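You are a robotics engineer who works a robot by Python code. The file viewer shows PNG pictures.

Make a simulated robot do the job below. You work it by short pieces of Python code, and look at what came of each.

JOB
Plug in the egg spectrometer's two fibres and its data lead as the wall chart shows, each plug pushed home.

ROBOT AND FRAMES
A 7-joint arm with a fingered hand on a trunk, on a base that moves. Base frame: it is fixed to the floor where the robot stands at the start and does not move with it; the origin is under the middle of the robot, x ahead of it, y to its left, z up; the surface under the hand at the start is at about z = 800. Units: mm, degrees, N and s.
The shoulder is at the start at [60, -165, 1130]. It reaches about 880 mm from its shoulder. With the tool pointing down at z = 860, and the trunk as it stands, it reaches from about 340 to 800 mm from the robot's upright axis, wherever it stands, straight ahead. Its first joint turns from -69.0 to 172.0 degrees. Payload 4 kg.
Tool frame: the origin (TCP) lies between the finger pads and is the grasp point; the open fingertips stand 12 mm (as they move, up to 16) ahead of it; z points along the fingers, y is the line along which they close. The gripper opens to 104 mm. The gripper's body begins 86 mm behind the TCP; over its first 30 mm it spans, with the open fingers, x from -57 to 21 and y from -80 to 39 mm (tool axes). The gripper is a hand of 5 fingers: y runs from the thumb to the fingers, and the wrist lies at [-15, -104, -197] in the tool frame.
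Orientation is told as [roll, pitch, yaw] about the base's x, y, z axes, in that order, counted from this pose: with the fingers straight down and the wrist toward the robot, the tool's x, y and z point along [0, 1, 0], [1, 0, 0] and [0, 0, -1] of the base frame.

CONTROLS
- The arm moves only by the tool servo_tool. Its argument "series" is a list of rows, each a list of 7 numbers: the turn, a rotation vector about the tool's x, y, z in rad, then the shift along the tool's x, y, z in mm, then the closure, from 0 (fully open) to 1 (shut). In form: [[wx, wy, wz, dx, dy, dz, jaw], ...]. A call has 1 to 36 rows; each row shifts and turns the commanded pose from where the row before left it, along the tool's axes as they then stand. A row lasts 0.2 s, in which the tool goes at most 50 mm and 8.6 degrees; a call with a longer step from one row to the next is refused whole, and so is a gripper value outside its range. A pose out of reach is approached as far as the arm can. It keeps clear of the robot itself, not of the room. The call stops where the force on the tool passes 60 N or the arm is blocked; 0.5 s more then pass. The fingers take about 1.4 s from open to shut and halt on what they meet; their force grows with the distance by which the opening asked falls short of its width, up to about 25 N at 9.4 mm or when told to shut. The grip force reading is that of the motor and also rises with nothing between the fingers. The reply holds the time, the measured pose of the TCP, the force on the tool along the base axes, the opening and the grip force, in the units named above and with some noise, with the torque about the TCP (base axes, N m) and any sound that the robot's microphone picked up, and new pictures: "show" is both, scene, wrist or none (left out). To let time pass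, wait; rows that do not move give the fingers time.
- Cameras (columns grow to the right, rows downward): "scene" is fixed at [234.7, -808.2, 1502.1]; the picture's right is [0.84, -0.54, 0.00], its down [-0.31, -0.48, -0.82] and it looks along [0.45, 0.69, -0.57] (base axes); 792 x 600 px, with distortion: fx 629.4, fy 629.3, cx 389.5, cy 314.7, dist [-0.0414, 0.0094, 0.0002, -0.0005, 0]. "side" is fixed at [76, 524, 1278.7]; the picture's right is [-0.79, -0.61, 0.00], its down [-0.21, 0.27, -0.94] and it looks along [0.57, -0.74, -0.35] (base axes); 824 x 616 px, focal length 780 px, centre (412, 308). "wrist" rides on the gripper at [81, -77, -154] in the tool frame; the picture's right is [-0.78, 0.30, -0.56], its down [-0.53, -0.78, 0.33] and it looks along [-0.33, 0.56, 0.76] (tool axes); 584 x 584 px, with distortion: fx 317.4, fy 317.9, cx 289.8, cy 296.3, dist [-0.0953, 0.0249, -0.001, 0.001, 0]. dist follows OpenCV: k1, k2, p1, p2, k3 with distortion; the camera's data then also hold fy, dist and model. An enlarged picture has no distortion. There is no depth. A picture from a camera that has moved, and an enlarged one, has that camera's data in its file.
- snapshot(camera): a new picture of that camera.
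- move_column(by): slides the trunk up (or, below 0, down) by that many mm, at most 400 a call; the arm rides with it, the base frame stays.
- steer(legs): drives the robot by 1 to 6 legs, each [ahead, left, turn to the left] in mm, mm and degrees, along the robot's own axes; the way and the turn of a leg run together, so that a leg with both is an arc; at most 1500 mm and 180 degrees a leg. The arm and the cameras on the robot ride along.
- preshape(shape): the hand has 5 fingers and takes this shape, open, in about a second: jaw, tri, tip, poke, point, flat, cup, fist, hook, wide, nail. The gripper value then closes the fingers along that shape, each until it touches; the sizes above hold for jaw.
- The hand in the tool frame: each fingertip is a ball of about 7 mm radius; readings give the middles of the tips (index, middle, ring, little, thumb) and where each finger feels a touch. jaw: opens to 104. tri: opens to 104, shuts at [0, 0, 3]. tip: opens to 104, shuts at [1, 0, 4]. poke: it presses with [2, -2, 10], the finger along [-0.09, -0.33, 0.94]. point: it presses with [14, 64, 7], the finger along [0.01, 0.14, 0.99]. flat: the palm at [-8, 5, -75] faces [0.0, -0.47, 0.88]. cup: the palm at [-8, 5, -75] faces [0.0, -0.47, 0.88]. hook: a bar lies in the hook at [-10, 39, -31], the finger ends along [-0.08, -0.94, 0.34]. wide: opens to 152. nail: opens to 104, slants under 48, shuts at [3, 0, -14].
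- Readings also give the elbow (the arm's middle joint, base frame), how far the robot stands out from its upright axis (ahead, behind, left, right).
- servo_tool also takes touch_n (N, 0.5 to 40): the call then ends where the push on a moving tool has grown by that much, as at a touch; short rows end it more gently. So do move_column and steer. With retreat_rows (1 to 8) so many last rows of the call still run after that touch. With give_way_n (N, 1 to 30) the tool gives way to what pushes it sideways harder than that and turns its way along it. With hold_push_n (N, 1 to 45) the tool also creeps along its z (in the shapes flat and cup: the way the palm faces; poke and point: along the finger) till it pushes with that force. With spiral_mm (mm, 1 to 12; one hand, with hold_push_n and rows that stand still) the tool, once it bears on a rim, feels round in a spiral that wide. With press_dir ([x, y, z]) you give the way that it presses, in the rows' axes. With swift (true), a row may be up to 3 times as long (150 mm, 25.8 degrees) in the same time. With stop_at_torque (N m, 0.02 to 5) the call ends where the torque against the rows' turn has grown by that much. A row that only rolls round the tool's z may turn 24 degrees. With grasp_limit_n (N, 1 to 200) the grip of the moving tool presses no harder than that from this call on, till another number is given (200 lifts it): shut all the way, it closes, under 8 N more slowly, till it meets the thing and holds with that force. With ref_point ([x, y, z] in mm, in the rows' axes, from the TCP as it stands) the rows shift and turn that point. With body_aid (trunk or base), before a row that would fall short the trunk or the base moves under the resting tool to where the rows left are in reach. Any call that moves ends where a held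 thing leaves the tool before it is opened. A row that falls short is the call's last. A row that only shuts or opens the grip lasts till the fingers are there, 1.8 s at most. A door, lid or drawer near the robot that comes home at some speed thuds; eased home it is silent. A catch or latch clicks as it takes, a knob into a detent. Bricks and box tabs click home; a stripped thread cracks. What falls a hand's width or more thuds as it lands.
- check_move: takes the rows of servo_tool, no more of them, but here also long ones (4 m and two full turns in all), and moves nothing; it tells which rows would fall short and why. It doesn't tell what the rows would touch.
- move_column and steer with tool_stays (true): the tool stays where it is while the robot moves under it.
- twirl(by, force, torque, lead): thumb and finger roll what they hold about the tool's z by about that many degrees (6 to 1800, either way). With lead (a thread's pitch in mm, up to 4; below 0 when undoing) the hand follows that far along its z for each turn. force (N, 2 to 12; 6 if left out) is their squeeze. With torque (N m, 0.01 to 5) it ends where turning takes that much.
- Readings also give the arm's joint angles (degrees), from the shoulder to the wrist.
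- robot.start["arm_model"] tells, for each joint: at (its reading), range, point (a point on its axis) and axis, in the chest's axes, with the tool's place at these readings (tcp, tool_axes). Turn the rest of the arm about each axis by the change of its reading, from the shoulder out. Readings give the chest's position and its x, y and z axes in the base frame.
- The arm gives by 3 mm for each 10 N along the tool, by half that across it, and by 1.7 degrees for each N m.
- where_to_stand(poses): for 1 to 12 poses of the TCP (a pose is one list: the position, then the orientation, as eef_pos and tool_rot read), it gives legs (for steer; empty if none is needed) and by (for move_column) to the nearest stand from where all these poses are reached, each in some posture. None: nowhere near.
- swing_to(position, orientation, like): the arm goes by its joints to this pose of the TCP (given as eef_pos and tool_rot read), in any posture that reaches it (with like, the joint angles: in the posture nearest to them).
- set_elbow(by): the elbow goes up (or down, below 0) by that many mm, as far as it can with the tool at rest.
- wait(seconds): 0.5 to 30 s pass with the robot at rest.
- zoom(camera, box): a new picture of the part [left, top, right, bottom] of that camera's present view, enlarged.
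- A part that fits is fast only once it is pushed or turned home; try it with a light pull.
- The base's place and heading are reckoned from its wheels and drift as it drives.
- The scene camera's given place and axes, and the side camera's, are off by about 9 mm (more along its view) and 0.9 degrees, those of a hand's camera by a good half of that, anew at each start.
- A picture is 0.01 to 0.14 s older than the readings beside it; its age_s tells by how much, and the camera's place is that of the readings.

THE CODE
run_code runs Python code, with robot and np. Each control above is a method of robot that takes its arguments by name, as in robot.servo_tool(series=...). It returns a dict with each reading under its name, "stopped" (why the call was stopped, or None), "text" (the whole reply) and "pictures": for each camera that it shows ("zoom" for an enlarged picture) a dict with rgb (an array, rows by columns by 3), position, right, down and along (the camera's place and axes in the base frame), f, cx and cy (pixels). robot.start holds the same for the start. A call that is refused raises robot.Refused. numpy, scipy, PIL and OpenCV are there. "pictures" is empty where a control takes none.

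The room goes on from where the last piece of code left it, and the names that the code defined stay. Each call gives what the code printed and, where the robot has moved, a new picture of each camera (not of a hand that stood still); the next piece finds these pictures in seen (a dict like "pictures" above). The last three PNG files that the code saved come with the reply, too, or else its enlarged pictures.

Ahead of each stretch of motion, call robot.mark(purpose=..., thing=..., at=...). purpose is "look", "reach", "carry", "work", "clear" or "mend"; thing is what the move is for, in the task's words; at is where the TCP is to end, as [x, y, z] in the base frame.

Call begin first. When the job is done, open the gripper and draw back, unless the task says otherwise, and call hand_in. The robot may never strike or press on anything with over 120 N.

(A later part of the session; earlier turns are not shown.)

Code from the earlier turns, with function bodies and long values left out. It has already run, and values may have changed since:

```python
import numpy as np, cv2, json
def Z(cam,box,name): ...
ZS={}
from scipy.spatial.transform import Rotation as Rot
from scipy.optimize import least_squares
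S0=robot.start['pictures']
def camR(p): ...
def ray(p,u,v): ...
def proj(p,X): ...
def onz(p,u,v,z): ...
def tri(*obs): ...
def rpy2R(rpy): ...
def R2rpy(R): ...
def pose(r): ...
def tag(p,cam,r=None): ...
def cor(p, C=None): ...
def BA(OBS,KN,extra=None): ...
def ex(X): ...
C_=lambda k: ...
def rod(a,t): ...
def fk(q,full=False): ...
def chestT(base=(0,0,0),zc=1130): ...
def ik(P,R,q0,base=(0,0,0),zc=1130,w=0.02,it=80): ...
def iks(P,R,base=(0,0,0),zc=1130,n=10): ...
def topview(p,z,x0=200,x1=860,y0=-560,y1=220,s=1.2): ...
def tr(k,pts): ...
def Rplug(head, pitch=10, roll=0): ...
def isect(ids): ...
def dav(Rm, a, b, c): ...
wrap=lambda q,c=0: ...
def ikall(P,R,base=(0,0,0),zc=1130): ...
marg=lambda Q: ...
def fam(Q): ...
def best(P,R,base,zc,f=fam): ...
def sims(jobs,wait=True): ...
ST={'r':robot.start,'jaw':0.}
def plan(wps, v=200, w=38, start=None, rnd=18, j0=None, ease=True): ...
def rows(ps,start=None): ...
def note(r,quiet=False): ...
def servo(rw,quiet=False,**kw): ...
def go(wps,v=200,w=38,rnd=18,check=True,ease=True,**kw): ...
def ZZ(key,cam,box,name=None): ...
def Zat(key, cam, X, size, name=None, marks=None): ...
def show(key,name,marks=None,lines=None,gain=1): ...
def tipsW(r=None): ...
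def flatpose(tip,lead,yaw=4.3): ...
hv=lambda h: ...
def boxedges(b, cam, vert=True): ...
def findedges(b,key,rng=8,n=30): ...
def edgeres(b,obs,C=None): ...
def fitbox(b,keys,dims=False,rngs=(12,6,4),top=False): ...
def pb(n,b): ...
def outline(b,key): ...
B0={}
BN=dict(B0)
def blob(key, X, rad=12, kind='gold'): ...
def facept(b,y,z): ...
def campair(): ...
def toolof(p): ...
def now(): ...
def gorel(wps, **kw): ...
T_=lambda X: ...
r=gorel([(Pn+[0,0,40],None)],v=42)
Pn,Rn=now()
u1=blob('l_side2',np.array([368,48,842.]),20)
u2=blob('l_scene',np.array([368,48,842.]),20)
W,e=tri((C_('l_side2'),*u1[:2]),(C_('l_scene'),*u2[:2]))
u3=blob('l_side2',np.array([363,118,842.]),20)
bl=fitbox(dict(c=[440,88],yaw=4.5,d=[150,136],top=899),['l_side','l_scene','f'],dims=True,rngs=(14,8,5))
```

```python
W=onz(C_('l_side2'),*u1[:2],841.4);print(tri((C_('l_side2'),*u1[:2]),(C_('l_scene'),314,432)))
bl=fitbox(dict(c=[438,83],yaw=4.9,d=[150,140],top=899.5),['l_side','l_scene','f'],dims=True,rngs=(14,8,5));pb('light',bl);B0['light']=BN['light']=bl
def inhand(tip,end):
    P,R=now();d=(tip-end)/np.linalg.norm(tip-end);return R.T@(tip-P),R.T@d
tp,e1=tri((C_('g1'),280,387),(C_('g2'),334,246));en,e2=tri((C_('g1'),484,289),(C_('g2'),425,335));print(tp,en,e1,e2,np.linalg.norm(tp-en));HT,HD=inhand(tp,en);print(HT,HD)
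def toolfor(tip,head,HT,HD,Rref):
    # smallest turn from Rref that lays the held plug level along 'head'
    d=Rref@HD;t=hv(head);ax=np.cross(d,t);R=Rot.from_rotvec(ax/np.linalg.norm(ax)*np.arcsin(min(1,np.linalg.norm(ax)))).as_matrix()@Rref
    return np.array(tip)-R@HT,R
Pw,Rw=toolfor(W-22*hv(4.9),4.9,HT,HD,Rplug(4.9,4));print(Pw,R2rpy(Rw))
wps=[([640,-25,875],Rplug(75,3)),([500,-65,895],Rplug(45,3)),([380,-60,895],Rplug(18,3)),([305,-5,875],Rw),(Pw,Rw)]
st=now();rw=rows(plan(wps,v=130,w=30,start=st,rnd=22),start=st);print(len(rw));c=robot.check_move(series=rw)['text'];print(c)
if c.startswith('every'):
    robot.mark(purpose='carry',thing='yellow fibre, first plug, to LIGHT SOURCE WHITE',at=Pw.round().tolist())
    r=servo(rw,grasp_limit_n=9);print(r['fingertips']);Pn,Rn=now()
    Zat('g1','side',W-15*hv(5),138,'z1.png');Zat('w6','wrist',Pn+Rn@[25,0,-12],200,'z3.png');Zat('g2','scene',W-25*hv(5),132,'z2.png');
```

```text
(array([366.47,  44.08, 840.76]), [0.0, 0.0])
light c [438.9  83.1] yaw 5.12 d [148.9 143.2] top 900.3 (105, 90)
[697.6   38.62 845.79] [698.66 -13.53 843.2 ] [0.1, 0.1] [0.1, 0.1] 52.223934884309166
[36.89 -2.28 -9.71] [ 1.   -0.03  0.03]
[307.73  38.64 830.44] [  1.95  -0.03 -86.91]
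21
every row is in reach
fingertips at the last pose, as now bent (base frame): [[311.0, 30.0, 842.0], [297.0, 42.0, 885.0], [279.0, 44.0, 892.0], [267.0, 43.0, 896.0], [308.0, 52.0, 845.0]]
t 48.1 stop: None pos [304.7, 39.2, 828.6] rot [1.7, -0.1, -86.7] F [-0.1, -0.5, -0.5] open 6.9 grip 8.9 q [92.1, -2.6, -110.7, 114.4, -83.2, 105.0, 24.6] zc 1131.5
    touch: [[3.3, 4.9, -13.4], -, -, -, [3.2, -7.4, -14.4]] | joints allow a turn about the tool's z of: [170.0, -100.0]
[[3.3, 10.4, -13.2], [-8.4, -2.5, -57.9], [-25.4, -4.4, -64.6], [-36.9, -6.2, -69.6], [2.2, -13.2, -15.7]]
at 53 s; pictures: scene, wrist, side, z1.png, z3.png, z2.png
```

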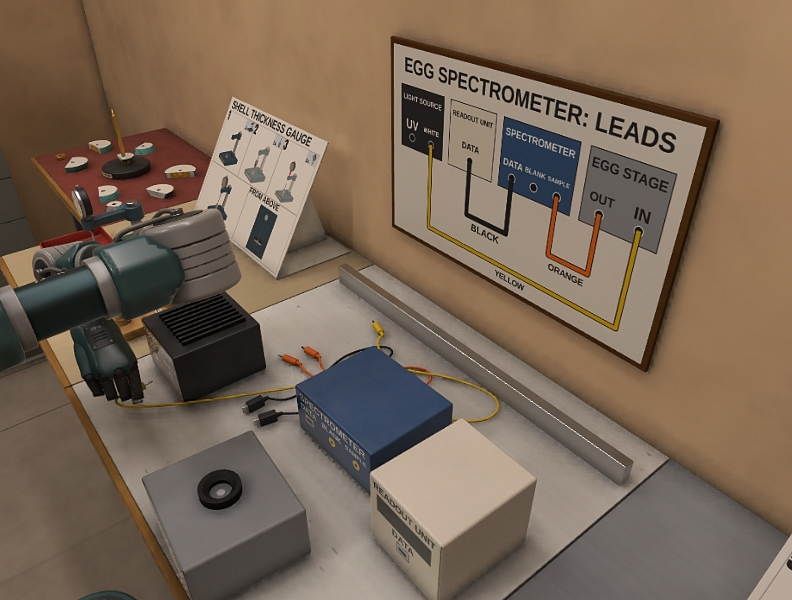

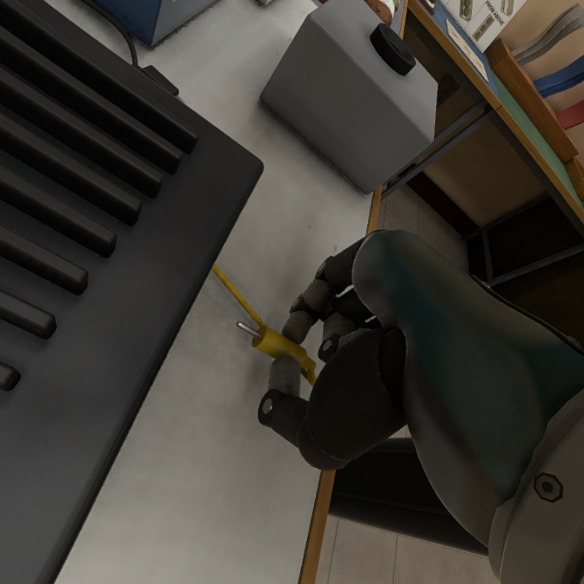

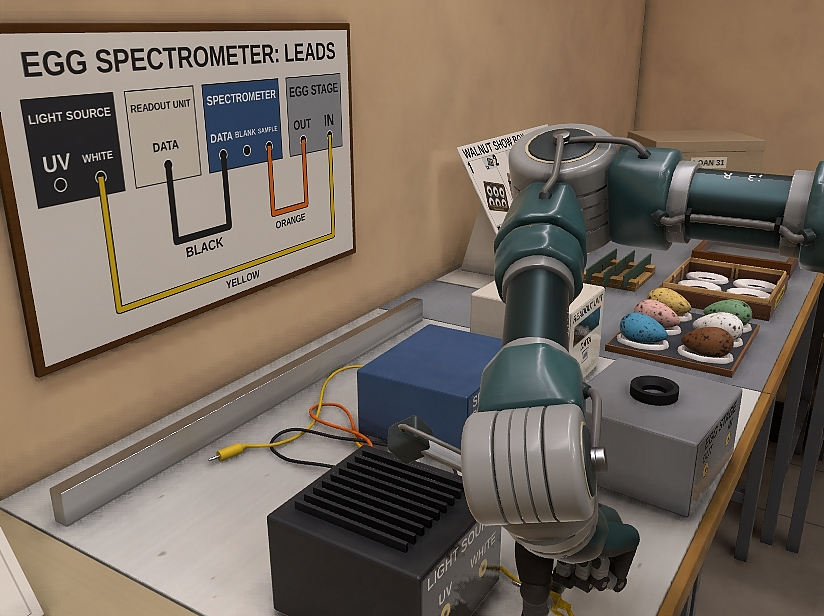

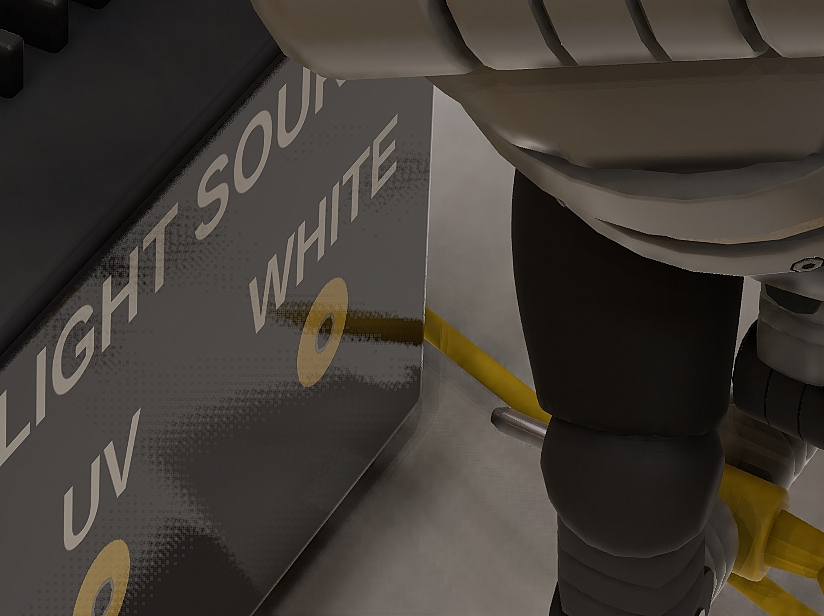

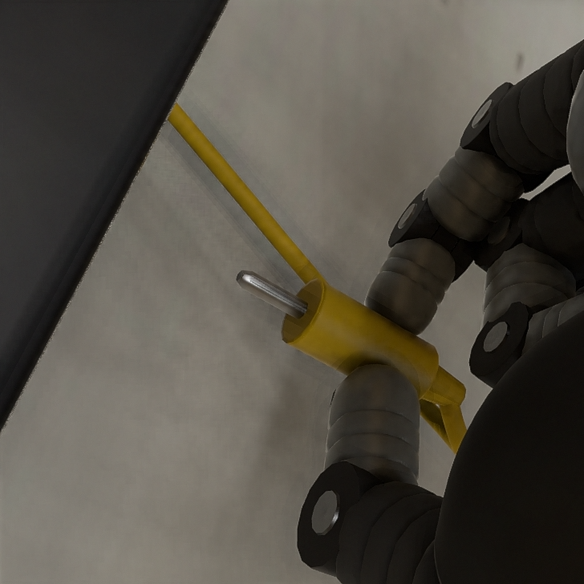

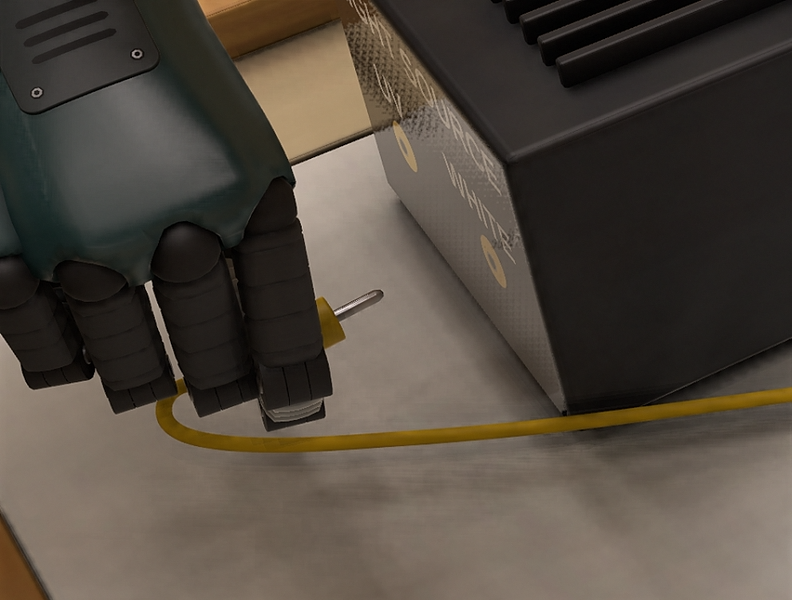

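```python
def fitplug(obs,tip0,d0,wsig=2.0):
    # obs: (key, distance back from the tip along the axis or None for 'somewhere on the axis', u, v); the wrist picture may be shifted as a whole
    cams={k:cor(ZS[k]) for k,_,_,_ in obs}
    def un(x): return x[:3],np.array([np.cos(x[3])*np.cos(x[4]),np.sin(x[3])*np.cos(x[4]),np.sin(x[4])])
    def res(x):
        t,d=un(x);o=[]
        for k,s,u,v in obs:
            c=cams[k];sh=x[5:8] if ZS[k]['cam']=='wrist' else 0
            if s is None:
                a,b=proj(c,[t+sh,t+sh-30*d]);n=(b-a)/np.linalg.norm(b-a);o.append(np.cross(n,np.array([u,v])-a)/1.5)
            else: o+=list((proj(c,t+sh-s*d)[0]-[u,v])/2)
        return np.r_[o,x[5:8]/wsig]
    s=least_squares(res,np.r_[tip0,np.arctan2(d0[1],d0[0]),np.arcsin(d0[2]),0,0,0]);t,d=un(s.x)
    sd=np.sqrt(np.diag(np.linalg.inv(s.jac.T@s.jac)))
    print('tip',t,'head %.1f pitch %.1f'%tuple(np.degrees(s.x[3:5])),'+-',sd[:3],np.degrees(sd[3:5]),'wrist shift',s.x[5:8],'res',s.fun.round(1));return t,d
Ws,e=tri((C_('g1'),*blob('g1',W,12)[:2]),(C_('g2'),494,261));print(Ws,e,blob('g1',W,12),blob('g2',W,12))
t,d=fitplug([('g1',0,492,414),('g1',None,543,436),('g2',0,383,293),('g2',None,338,315),('w6',0,237,275),('w6',None,300,307),('w6',52,463,393)],W-25*hv(5),hv(5))
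print(inhand(t,t-d))
```

```text
[365.26  43.44 841.63] [1.6, 1.6] (340.54486083984375, 334.18524169921875, np.float64(15.42791489850605)) (493.0275573730469, 260.88836669921875, np.float64(15.577665366749901))
tip [336.93  46.39 842.14] head 5.7 pitch -0.3 +- [0.27 0.3  0.3 ] [0.85 1.39] wrist shift [ 5.88 -0.6  -0.15] res [-1.1  0.4  0.7 -0.3  1.3 -0.3  0.8  0.1 -0.3 -0.3 -0.1  2.9 -0.3 -0.1]
(array([ 30.82,  -4.93, -12.78]), array([ 1.  , -0.05,  0.03]))
at 53 s; pictures: none, as the robot has not moved
```

```python
Zat('g3','side',t-30*d,138,'z1.png',[t,t-14*d,t-43*d,t-52*d]);show('g2','z2.png',[t,t-14*d,t-43*d,t-52*d,W])
```

```text
at 53 s; pictures: z1.png, z2.png
```

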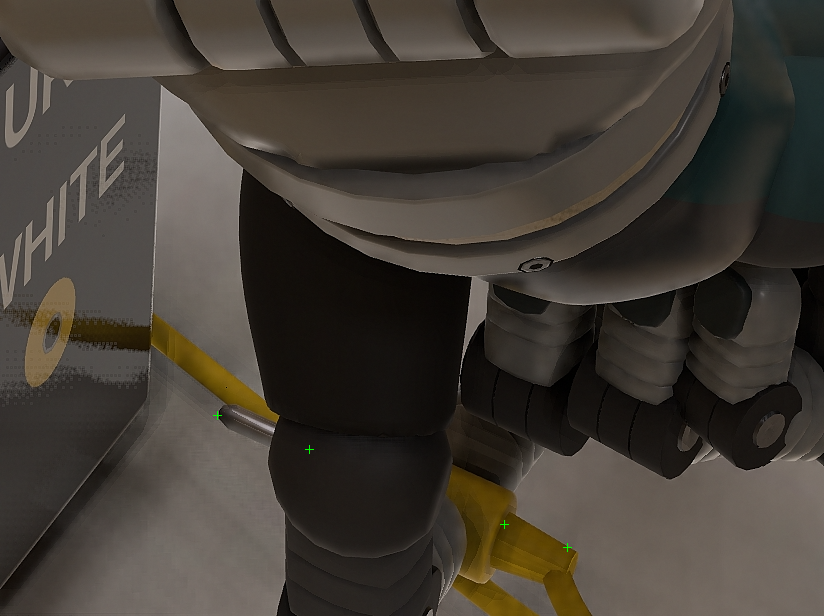

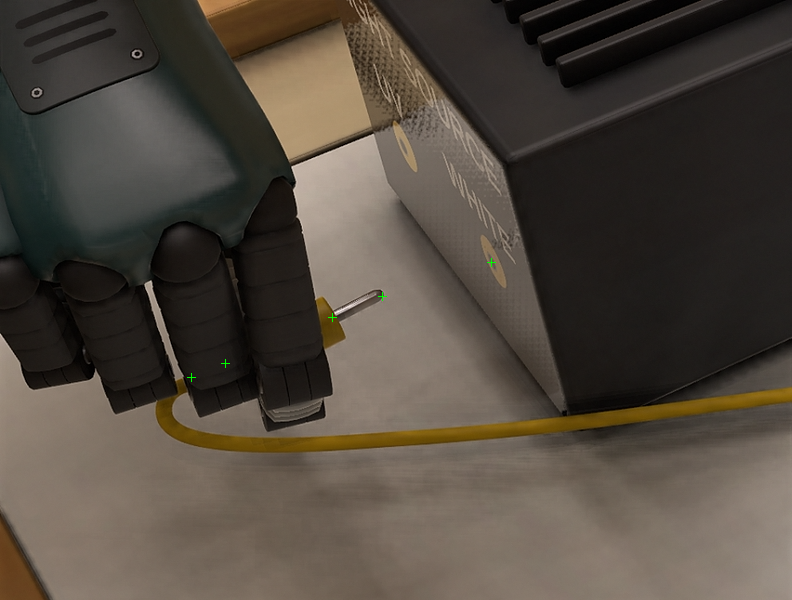

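```python
W,e=tri((C_('l_side2'),*u1[:2]),(C_('g2'),493,261));print(W,e)
t,d=fitplug([('g1',0,492,413),('g1',None,543,436),('g3',52,572,565),('g3',None,500,533),('g2',0,383,293),('g2',None,338,315),('w6',0,237,275),('w6',None,300,307),('w6',52,463,393)],t,d,6)
def align(t,d,tip,head,pitch=0):
    # tool pose that takes the seen plug (t,d) to the wanted tip place and heading
    P,R=now();tg=hv(head)*np.cos(np.radians(pitch))+[0,0,np.sin(np.radians(pitch))];ax=np.cross(d,tg);D=Rot.from_rotvec(ax).as_matrix()
    return np.array(tip)+D@(P-t),D@R
P2,R2=align(t,d,W-4*hv(5),5);print(P2,R2rpy(R2))
robot.mark(purpose='carry',thing='yellow fibre, first plug, to LIGHT SOURCE WHITE',at=P2.round().tolist())
r=gorel([(P2,R2)],v=35,check=False);Pn,Rn=now()
Zat('g1','side',W-26*hv(5),138,'z1.png',[W,W-4*hv(5),W-56*hv(5)]);Zat('g2','scene',W-25*hv(5),132,'z2.png',[W,W-4*hv(5),W-18*hv(5)]);Zat('w6','wrist',Pn+Rn@[15,0,-12],140)
```

```text
[366.33  44.74 841.43] [0.3, 0.3]
tip [336.47  46.74 842.8 ] head 7.9 pitch 4.6 +- [0.21 0.28 0.28] [0.85 0.89] wrist shift [8.47 3.45 7.85] res [-0.2  0.3  0.3 -0.6 -0.7 -0.2 -1.6  0.4  0.5  0.6 -0.2 -0.2 -0.5  0.1  1.4  0.6  1.3]
[331.32  38.87 829.58] [ -2.9  -0.5 -89.8]
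t 54.2 stop: None pos [329.3, 38.5, 828.5] rot [-2.8, -0.3, -89.9] F [0.0, -0.6, 0.4] open 6.3 grip 8.6 q [95.0, -0.9, -111.9, 108.6, -78.6, 102.6, 16.8] zc 1126.7
    touch: [[3.7, 5.2, -13.1], -, -, -, [3.1, -6.7, -14.0]] | joints allow a turn about the tool's z of: [170.0, -180.0]
at 54 s; pictures: scene, wrist, side, z1.png, z2.png
```

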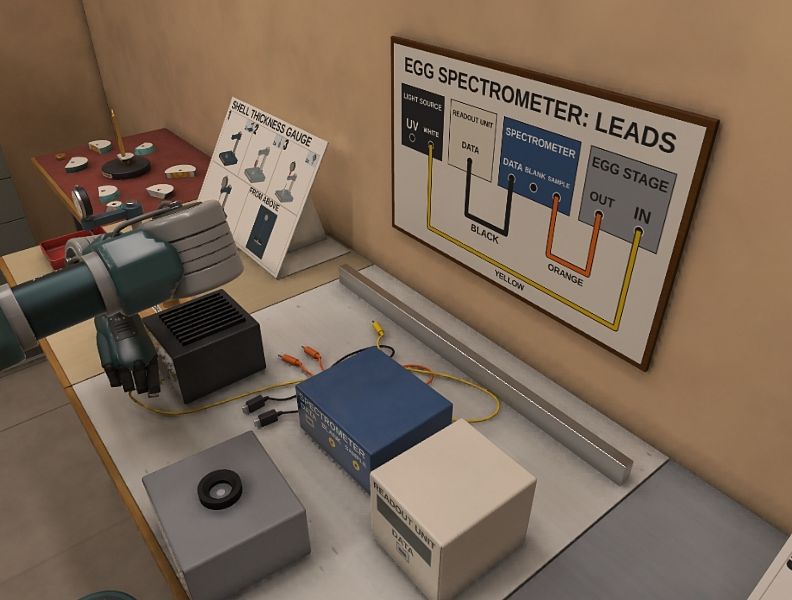

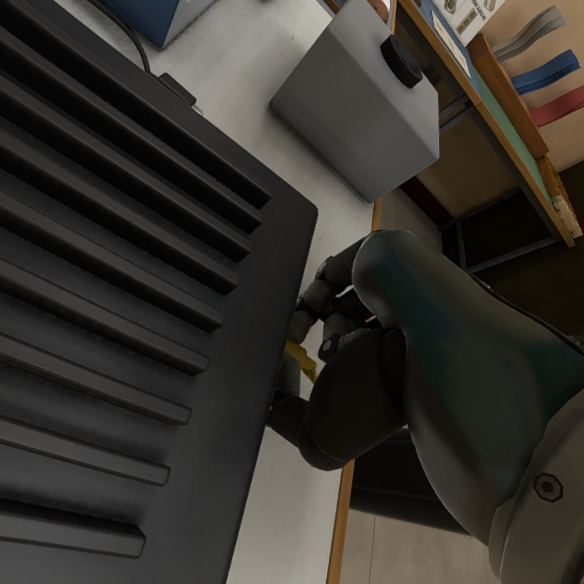

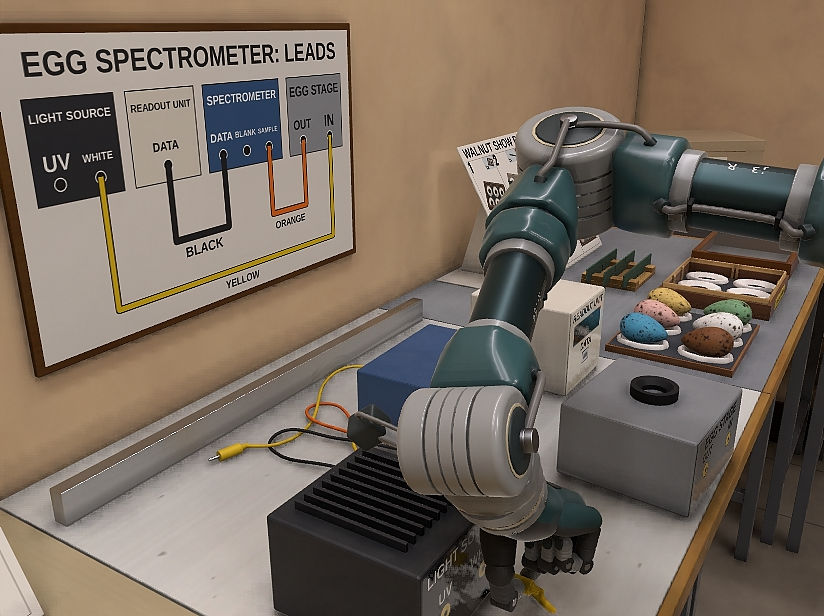

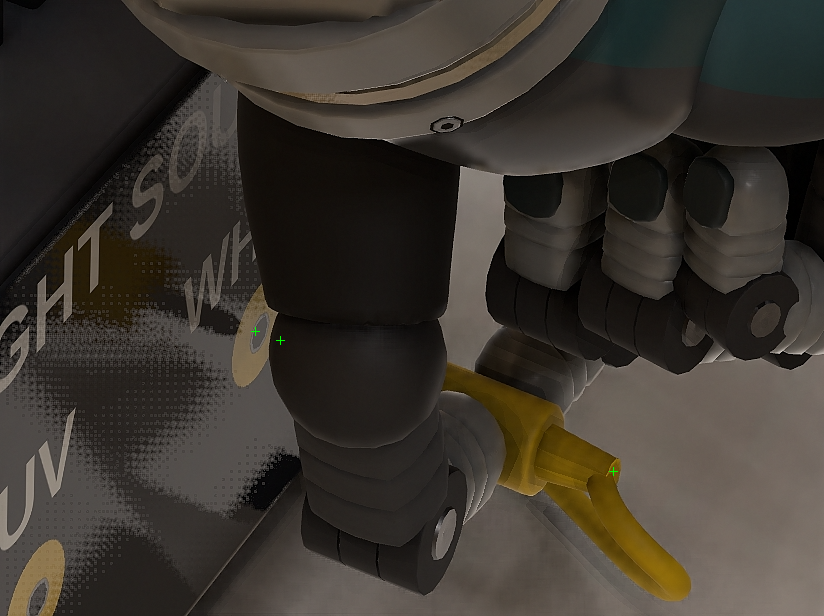

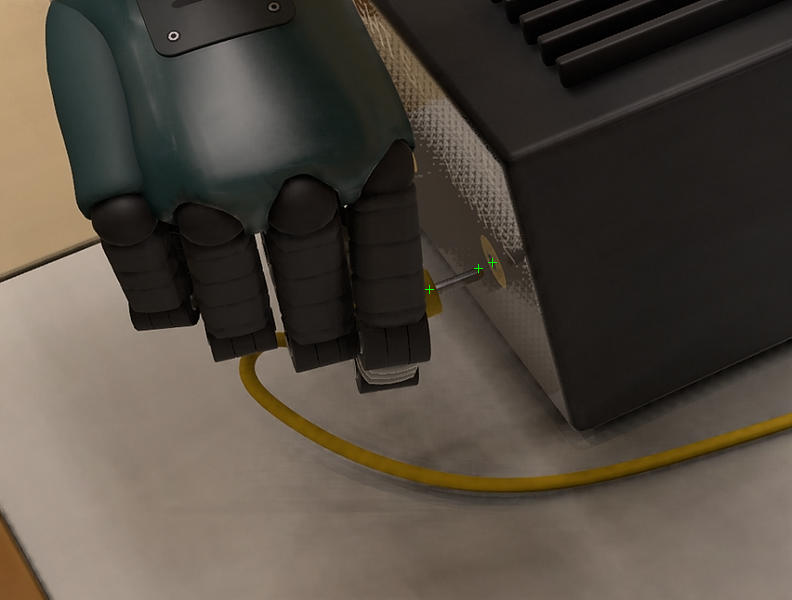

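```python
t,d=fitplug([('g1',52,615,472),('g1',None,545,448),('g2',0,481,273),('g2',None,437,287),('g2',None,283,339)],W-4*hv(5),hv(5),6)
P2,R2=align(t,d,W-2*hv(5),5,1.5);print(P2,R2rpy(R2));P3=P2+10*hv(5)
robot.mark(purpose='work',thing='yellow fibre plug into LIGHT SOURCE WHITE',at=(P2+16*hv(5)).round().tolist())
Pa,_=now();r=gorel([(P2,R2),(P3,R2)],v=10,w=10,rnd=0,touch_n=4);Pn,Rn=now();print(Pn-P2,r['fingertips'])
Zat('g1','side',W-26*hv(5),138,'z1.png',[W,W-44*hv(5)]);Zat('g2','scene',W-25*hv(5),132,'z2.png',[W,W-6*hv(5)]);
```

```text
tip [361.46  43.69 840.1 ] head 1.9 pitch -3.2 +- [0.28 1.14 0.89] [1.5  1.13] wrist shift [0. 0. 0.] res [-1.4  0.3  0.7 -2.1  0.5  0.3  0.6  0.   0.   0. ]
[334.82  38.23 827.71] [  2.05  -0.07 -86.9 ]
t 56.4 stop: stopped in row 9: the force on the tool changed by as much as was asked; the commanded pose now lies on the row's line, as far along as the tool got pos [340.8, 39.7, 828.5] rot [2.0, -0.2, -86.9] F [1.4, 0.1, -0.2] open 6.5 grip 9.5 q [93.8, -1.2, -112.2, 110.0, -84.6, 103.9, 18.1] zc 1132.7
    touch: [[2.6, 4.6, -13.1], -, -, -, [4.3, -7.1, -13.9]] | joints allow a turn about the tool's z of: [180.0, -180.0] | stopped in row 9: the force on the tool changed by as much as was asked; the commanded pose now lies on the row's line, as far along as the tool got
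[7.26 0.78 1.54] [[3.3, 10.4, -13.2], [-8.4, -2.5, -57.9], [-25.4, -4.4, -64.6], [-36.9, -6.2, -69.6], [2.9, -12.5, -15.2]]
at 56 s; pictures: scene, wrist, side, z1.png, z2.png
```

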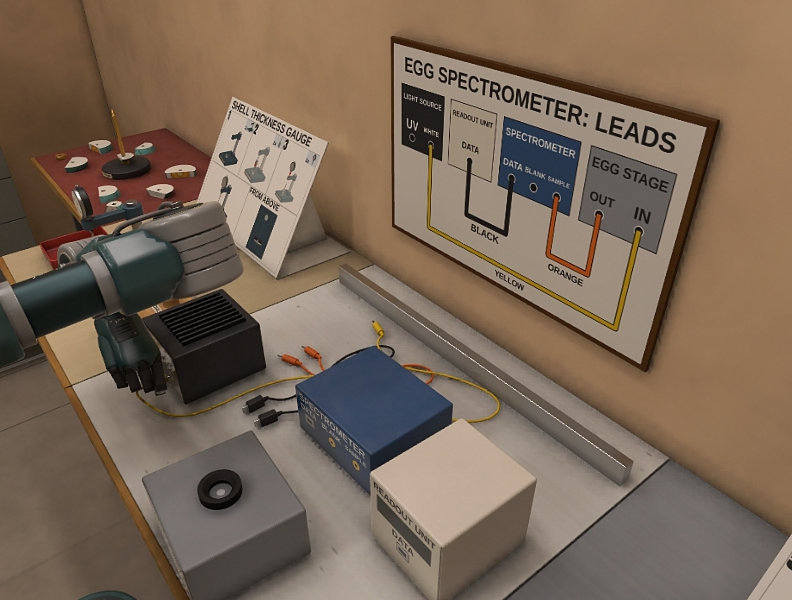

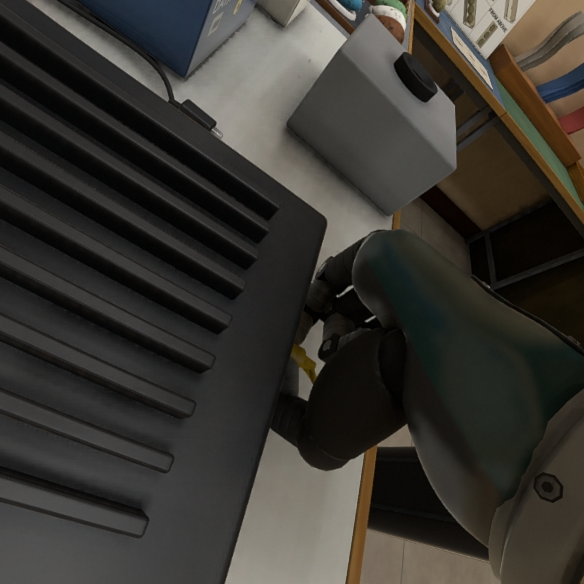

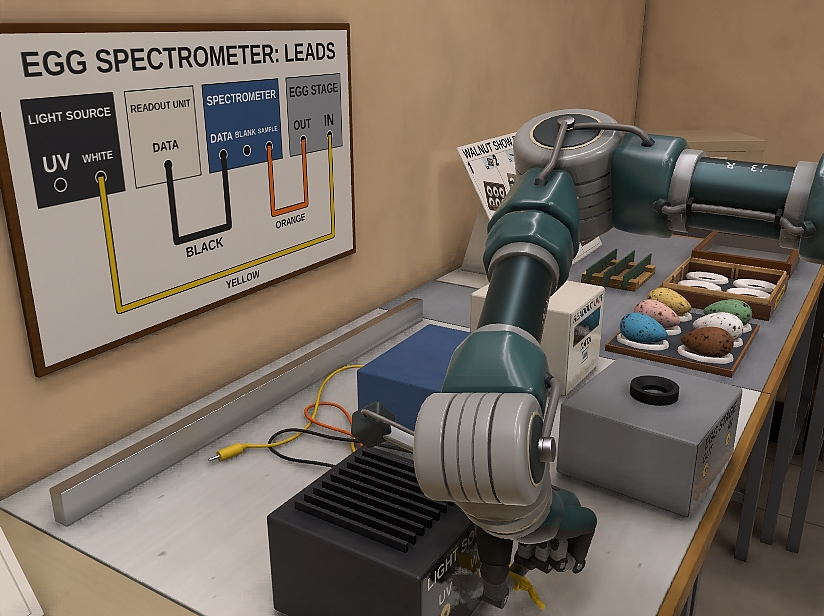

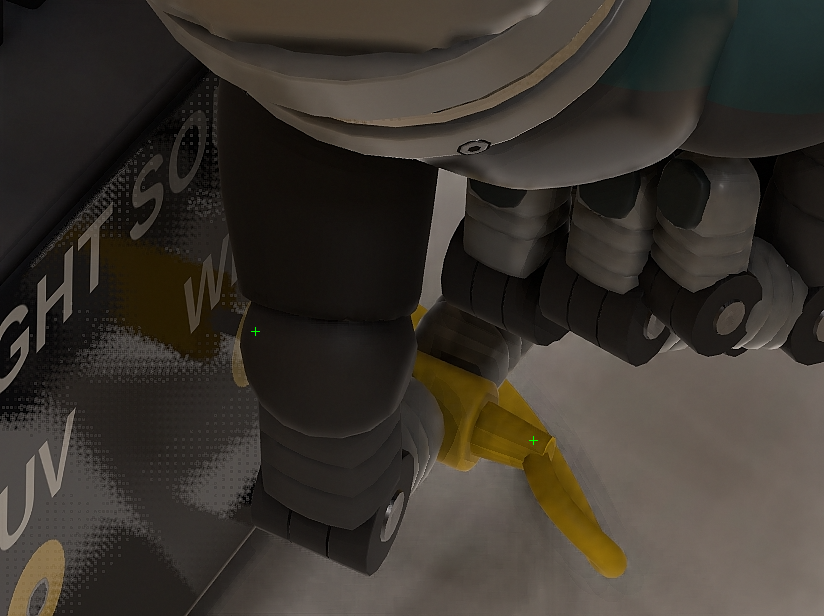

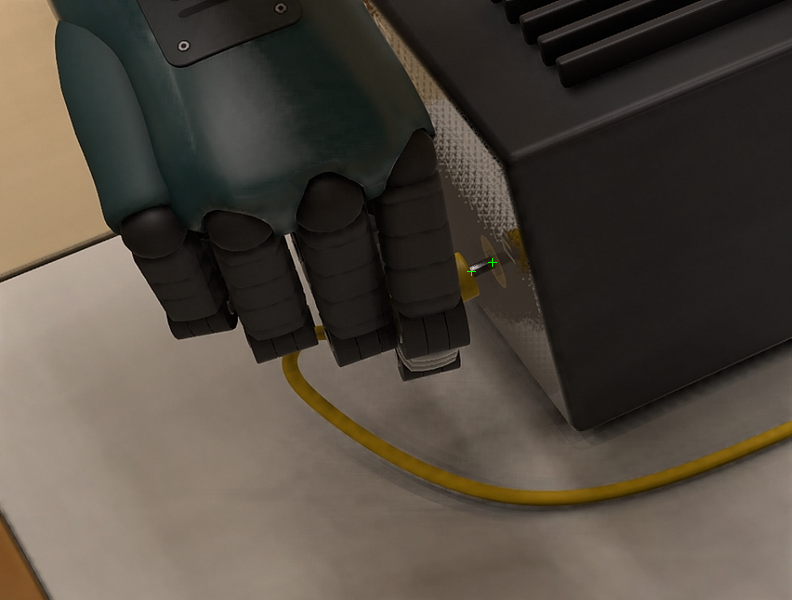

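```python
def push(dist,head,n,touch,**kw):
    P,R=now();s=R.T@hv(head)*dist/n;j=kw.pop('jaw',ST['jaw'])
    r=servo([[0,0,0,*s,j]]*n,touch_n=touch,**kw);print('   moved',(now()[0]-P)@hv(head),r['fingertips'][0],r['fingertips'][4]);return r
r=push(12,5,8,12,grasp_limit_n=13)
Zat('g1','side',W-26*hv(5),138,'z1.png',[W,W-38*hv(5)]);Zat('g2','scene',W-25*hv(5),132,'z2.png',[W]);
```

```text
t 58.2 stop: None pos [346.6, 40.4, 829.2] rot [1.7, -0.3, -86.8] F [-10.7, -2.7, 1.5] open 6.0 grip 12.8 q [93.8, -1.1, -112.3, 108.3, -84.8, 104.0, 16.1] zc 1133.7
    touch: [[2.8, 4.8, -12.7], -, -, -, [0.8, -6.7, -14.1]] | joints allow a turn about the tool's z of: [180.0, -180.0]
   moved 4.508048979800029 [3.3, 10.4, -13.2] [1.4, -11.8, -16.2]
at 58 s; pictures: scene, wrist, side, z1.png, z2.png
```

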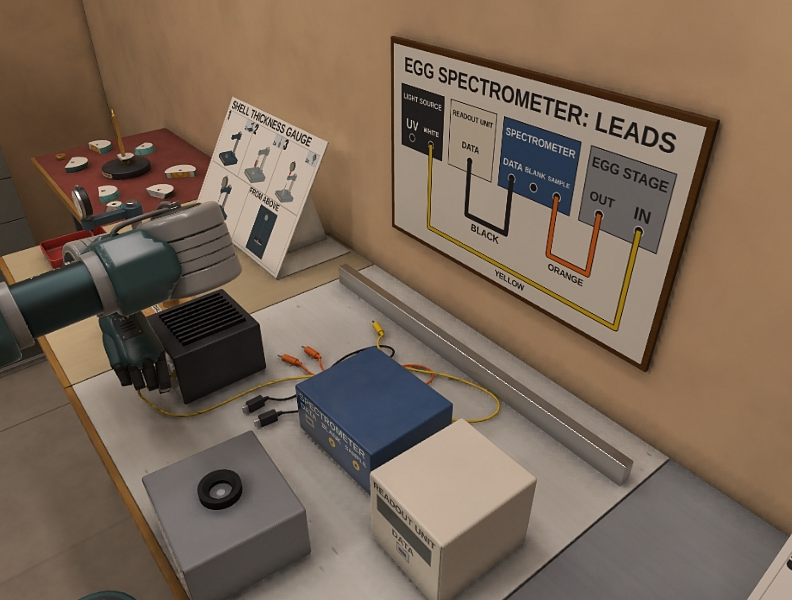

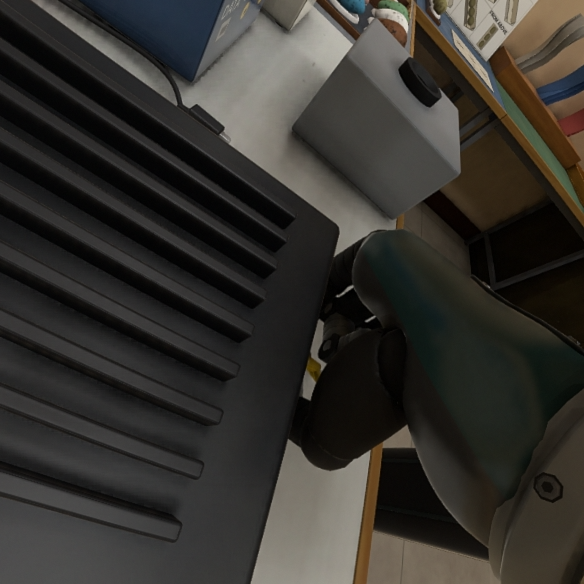

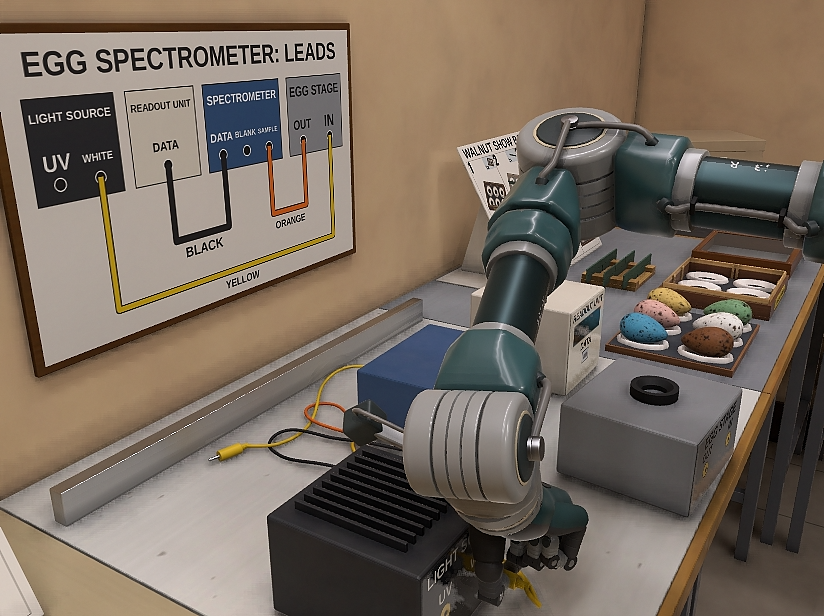

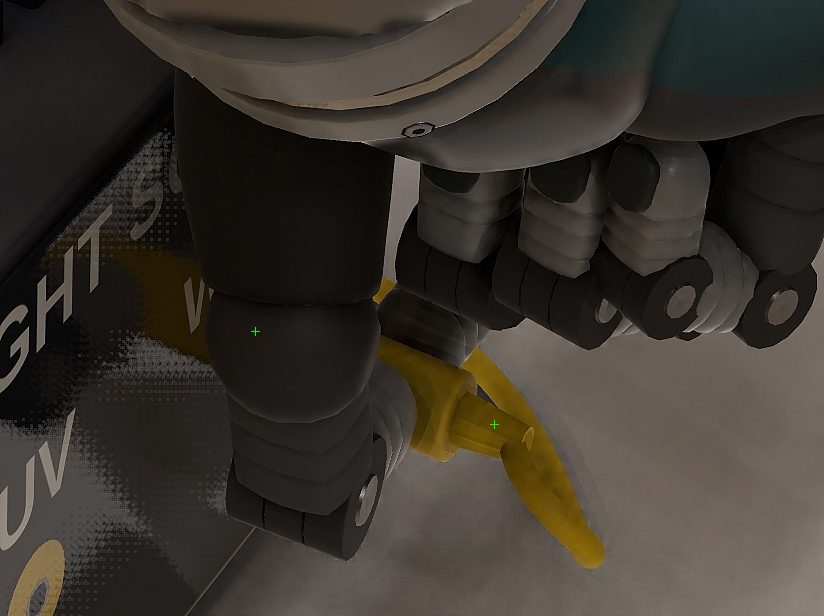

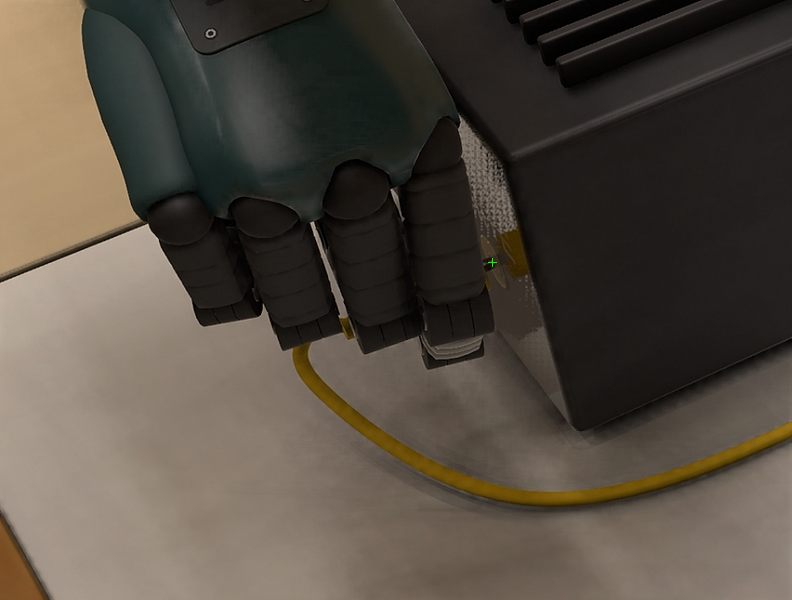

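```python
r=push(7,3,6,7,grasp_limit_n=16)
Zat('g1','side',W-26*hv(5),138,'z1.png',[W,W-38*hv(5)]);Zat('g2','scene',W-25*hv(5),132,'z2.png',[W]);
```

```text
t 59.7 stop: None pos [353.0, 40.3, 828.5] rot [1.7, -0.3, -86.7] F [-14.8, -2.1, 2.2] open 6.2 grip 16.0 q [94.0, -1.0, -112.4, 107.5, -85.0, 104.0, 14.9] zc 1133.0
    touch: [[3.2, 4.3, -13.7], -, -, -, [1.0, -7.1, -13.5]] | joints allow a turn about the tool's z of: [180.0, -180.0] | heard: snap
   moved 5.812598417723125 [3.3, 10.4, -13.2] [1.4, -11.8, -16.2]
at 60 s; pictures: scene, wrist, side, z1.png, z2.png
```

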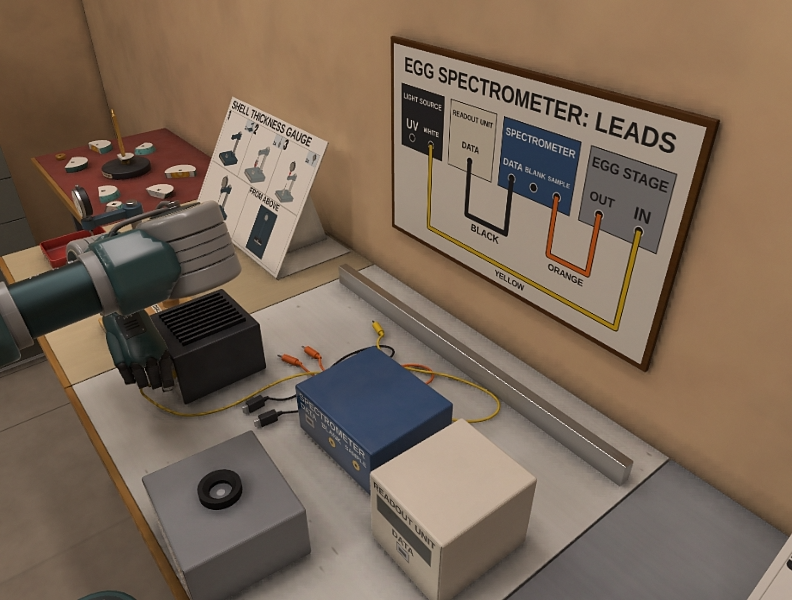

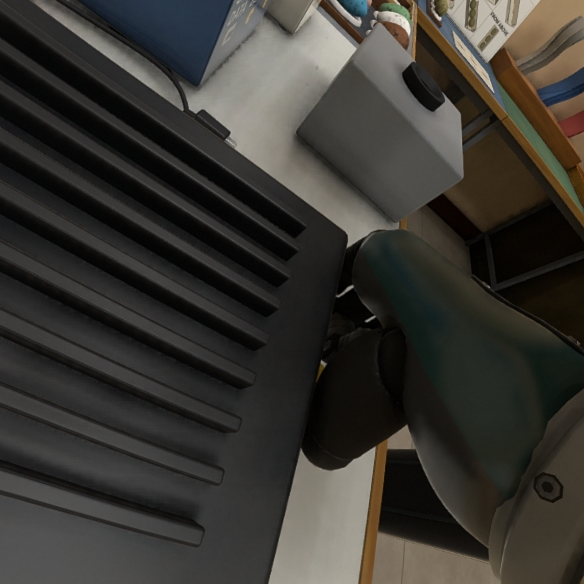

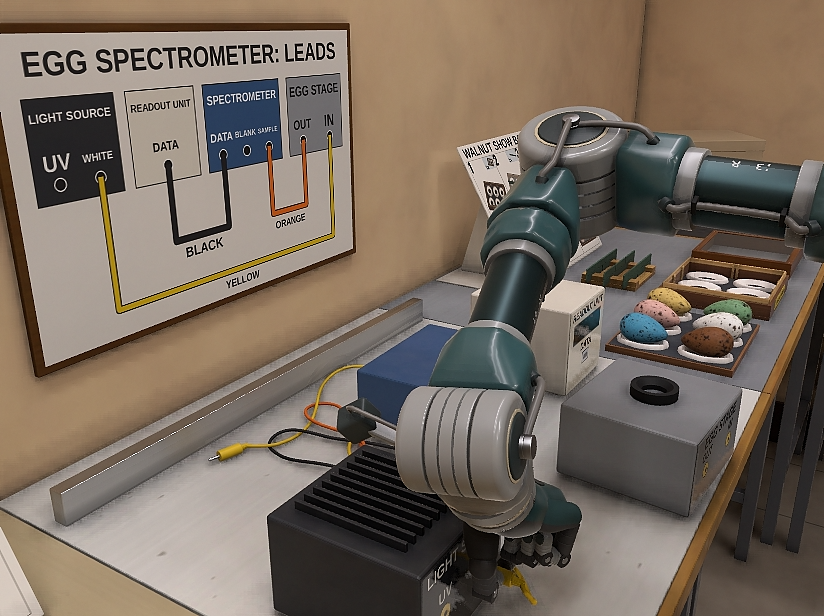

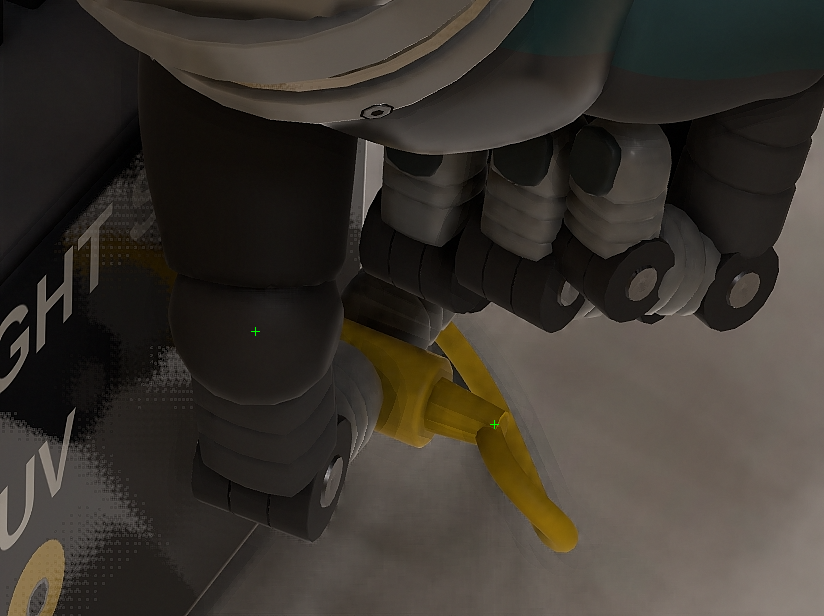

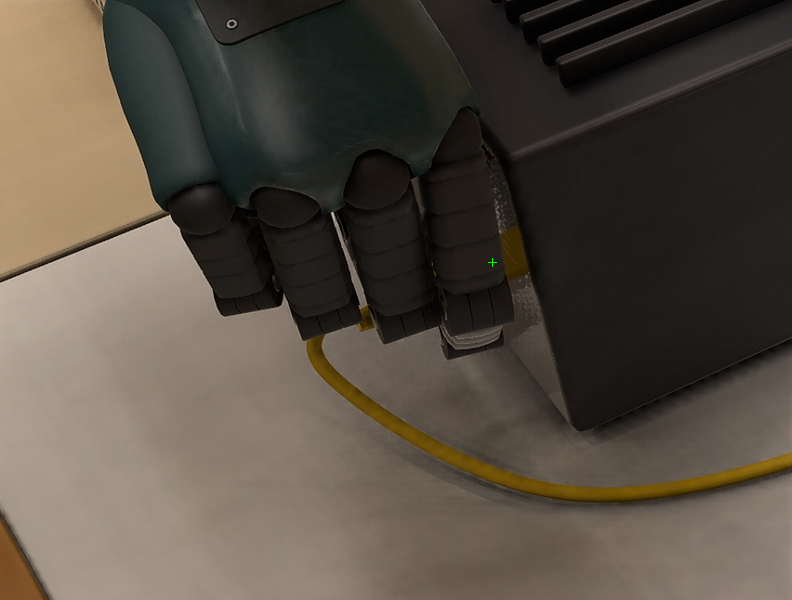

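```python
ZS['gA']=ZS['g1']
r=push(2.5,4,3,3.5)
Zat('gB','side',W-26*hv(5),138)
r=push(-14,5,10,20)  if False else None
def track(k0,k1,uv,h=28):
    a=cv2.cvtColor(ZS[k0]['rgb'],cv2.COLOR_RGB2LAB)[...,2];b=cv2.cvtColor(ZS[k1]['rgb'],cv2.COLOR_RGB2LAB)[...,2];u,v=[int(x) for x in uv]
    m=cv2.matchTemplate(b[max(0,v-h-40):v+h+40,u-h-40:u+h+40].astype('float32'),a[v-h:v+h,u-h:u+h].astype('float32'),cv2.TM_CCOEFF_NORMED);j,i=np.unravel_index(m.argmax(),m.shape);return i-40,j-40,round(float(m.max()),2)
print(track('gA','gB',(440,420)))
Fx=-np.array(ST['r']['ft_force'])@hv(5);print(Fx)
r=push(-13,5,9,Fx+3.5)
Zat('gC','side',W-26*hv(5),138,'z1.png',[W,W-38*hv(5)]);print(track('gB','gC',(440,420)))
```

```text
t 60.6 stop: None pos [353.0, 39.2, 828.1] rot [1.9, -0.3, -86.7] F [-16.9, -2.4, 4.1] open 6.2 grip 15.6 q [94.0, -1.0, -112.5, 107.3, -85.2, 104.0, 14.7] zc 1133.5
    touch: [[3.0, 6.1, -13.4], -, -, -, [2.0, -6.7, -14.0]] | joints allow a turn about the tool's z of: [180.0, -170.0]
   moved 1.9398778285852434 [3.3, 10.4, -13.2] [1.4, -11.8, -16.2]
(np.int64(-1), np.int64(0), 0.99)
17.044864180344877
t 62.8 stop: None pos [350.4, 40.9, 829.5] rot [2.1, -0.3, -86.5] F [3.0, 0.6, 2.3] open 6.2 grip 15.5 q [94.0, -1.1, -112.3, 108.5, -85.2, 104.1, 16.2] zc 1133.1
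    touch: [[3.4, 5.8, -11.4], -, -, -, [5.0, -7.3, -14.0]] | joints allow a turn about the tool's z of: [180.0, -180.0]
   moved -2.8113447810106837 [4.1, 8.5, -13.2] [4.3, -11.6, -16.2]
(np.int64(-3), np.int64(6), 0.99)
at 63 s; pictures: scene, wrist, side, z1.png
```

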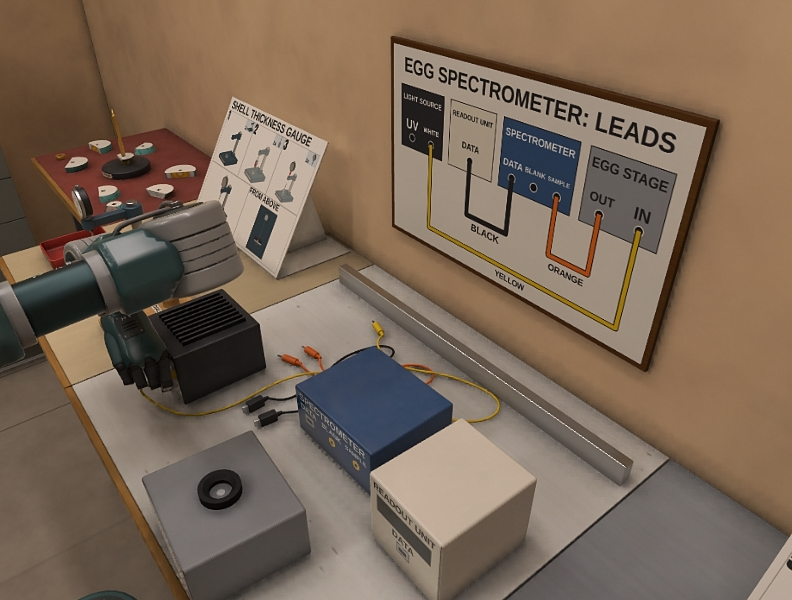

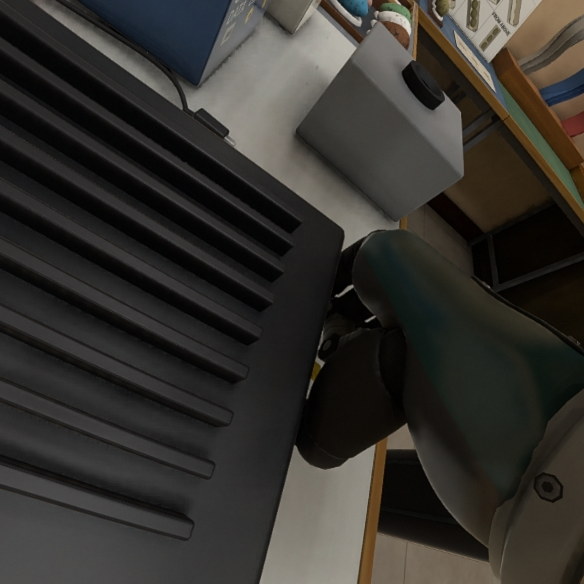

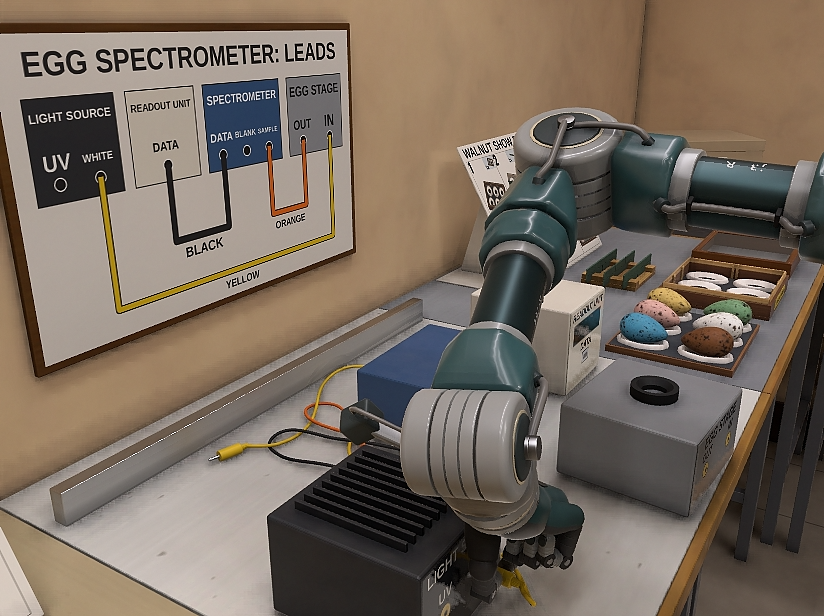

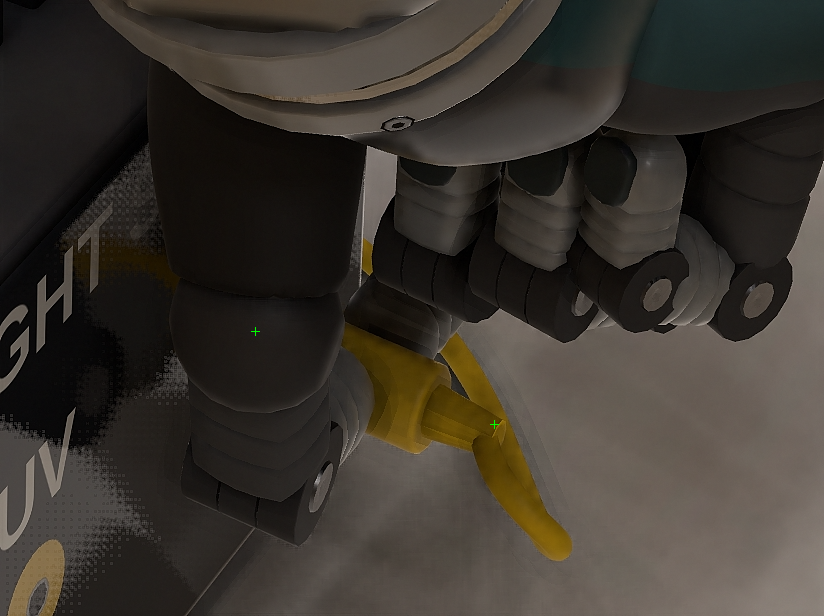

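```python
Zat('a1','side',[735,5,815],138,'z1.png');Zat('a2','scene',[700,-30,805],190,'z2.png');
o=ZS['r'];print('rail top',tri((cor(S0['side']),50,489),(C_('r'),121,109)),tri((cor(S0['side']),66,525),(C_('r'),103,138)))
```

```text
rail top (array([770.03, 205.46, 842.02]), [5.9, 5.9]) (array([768.36, 201.87, 800.73]), [0.2, 0.2])
at 63 s; pictures: z1.png, z2.png
```

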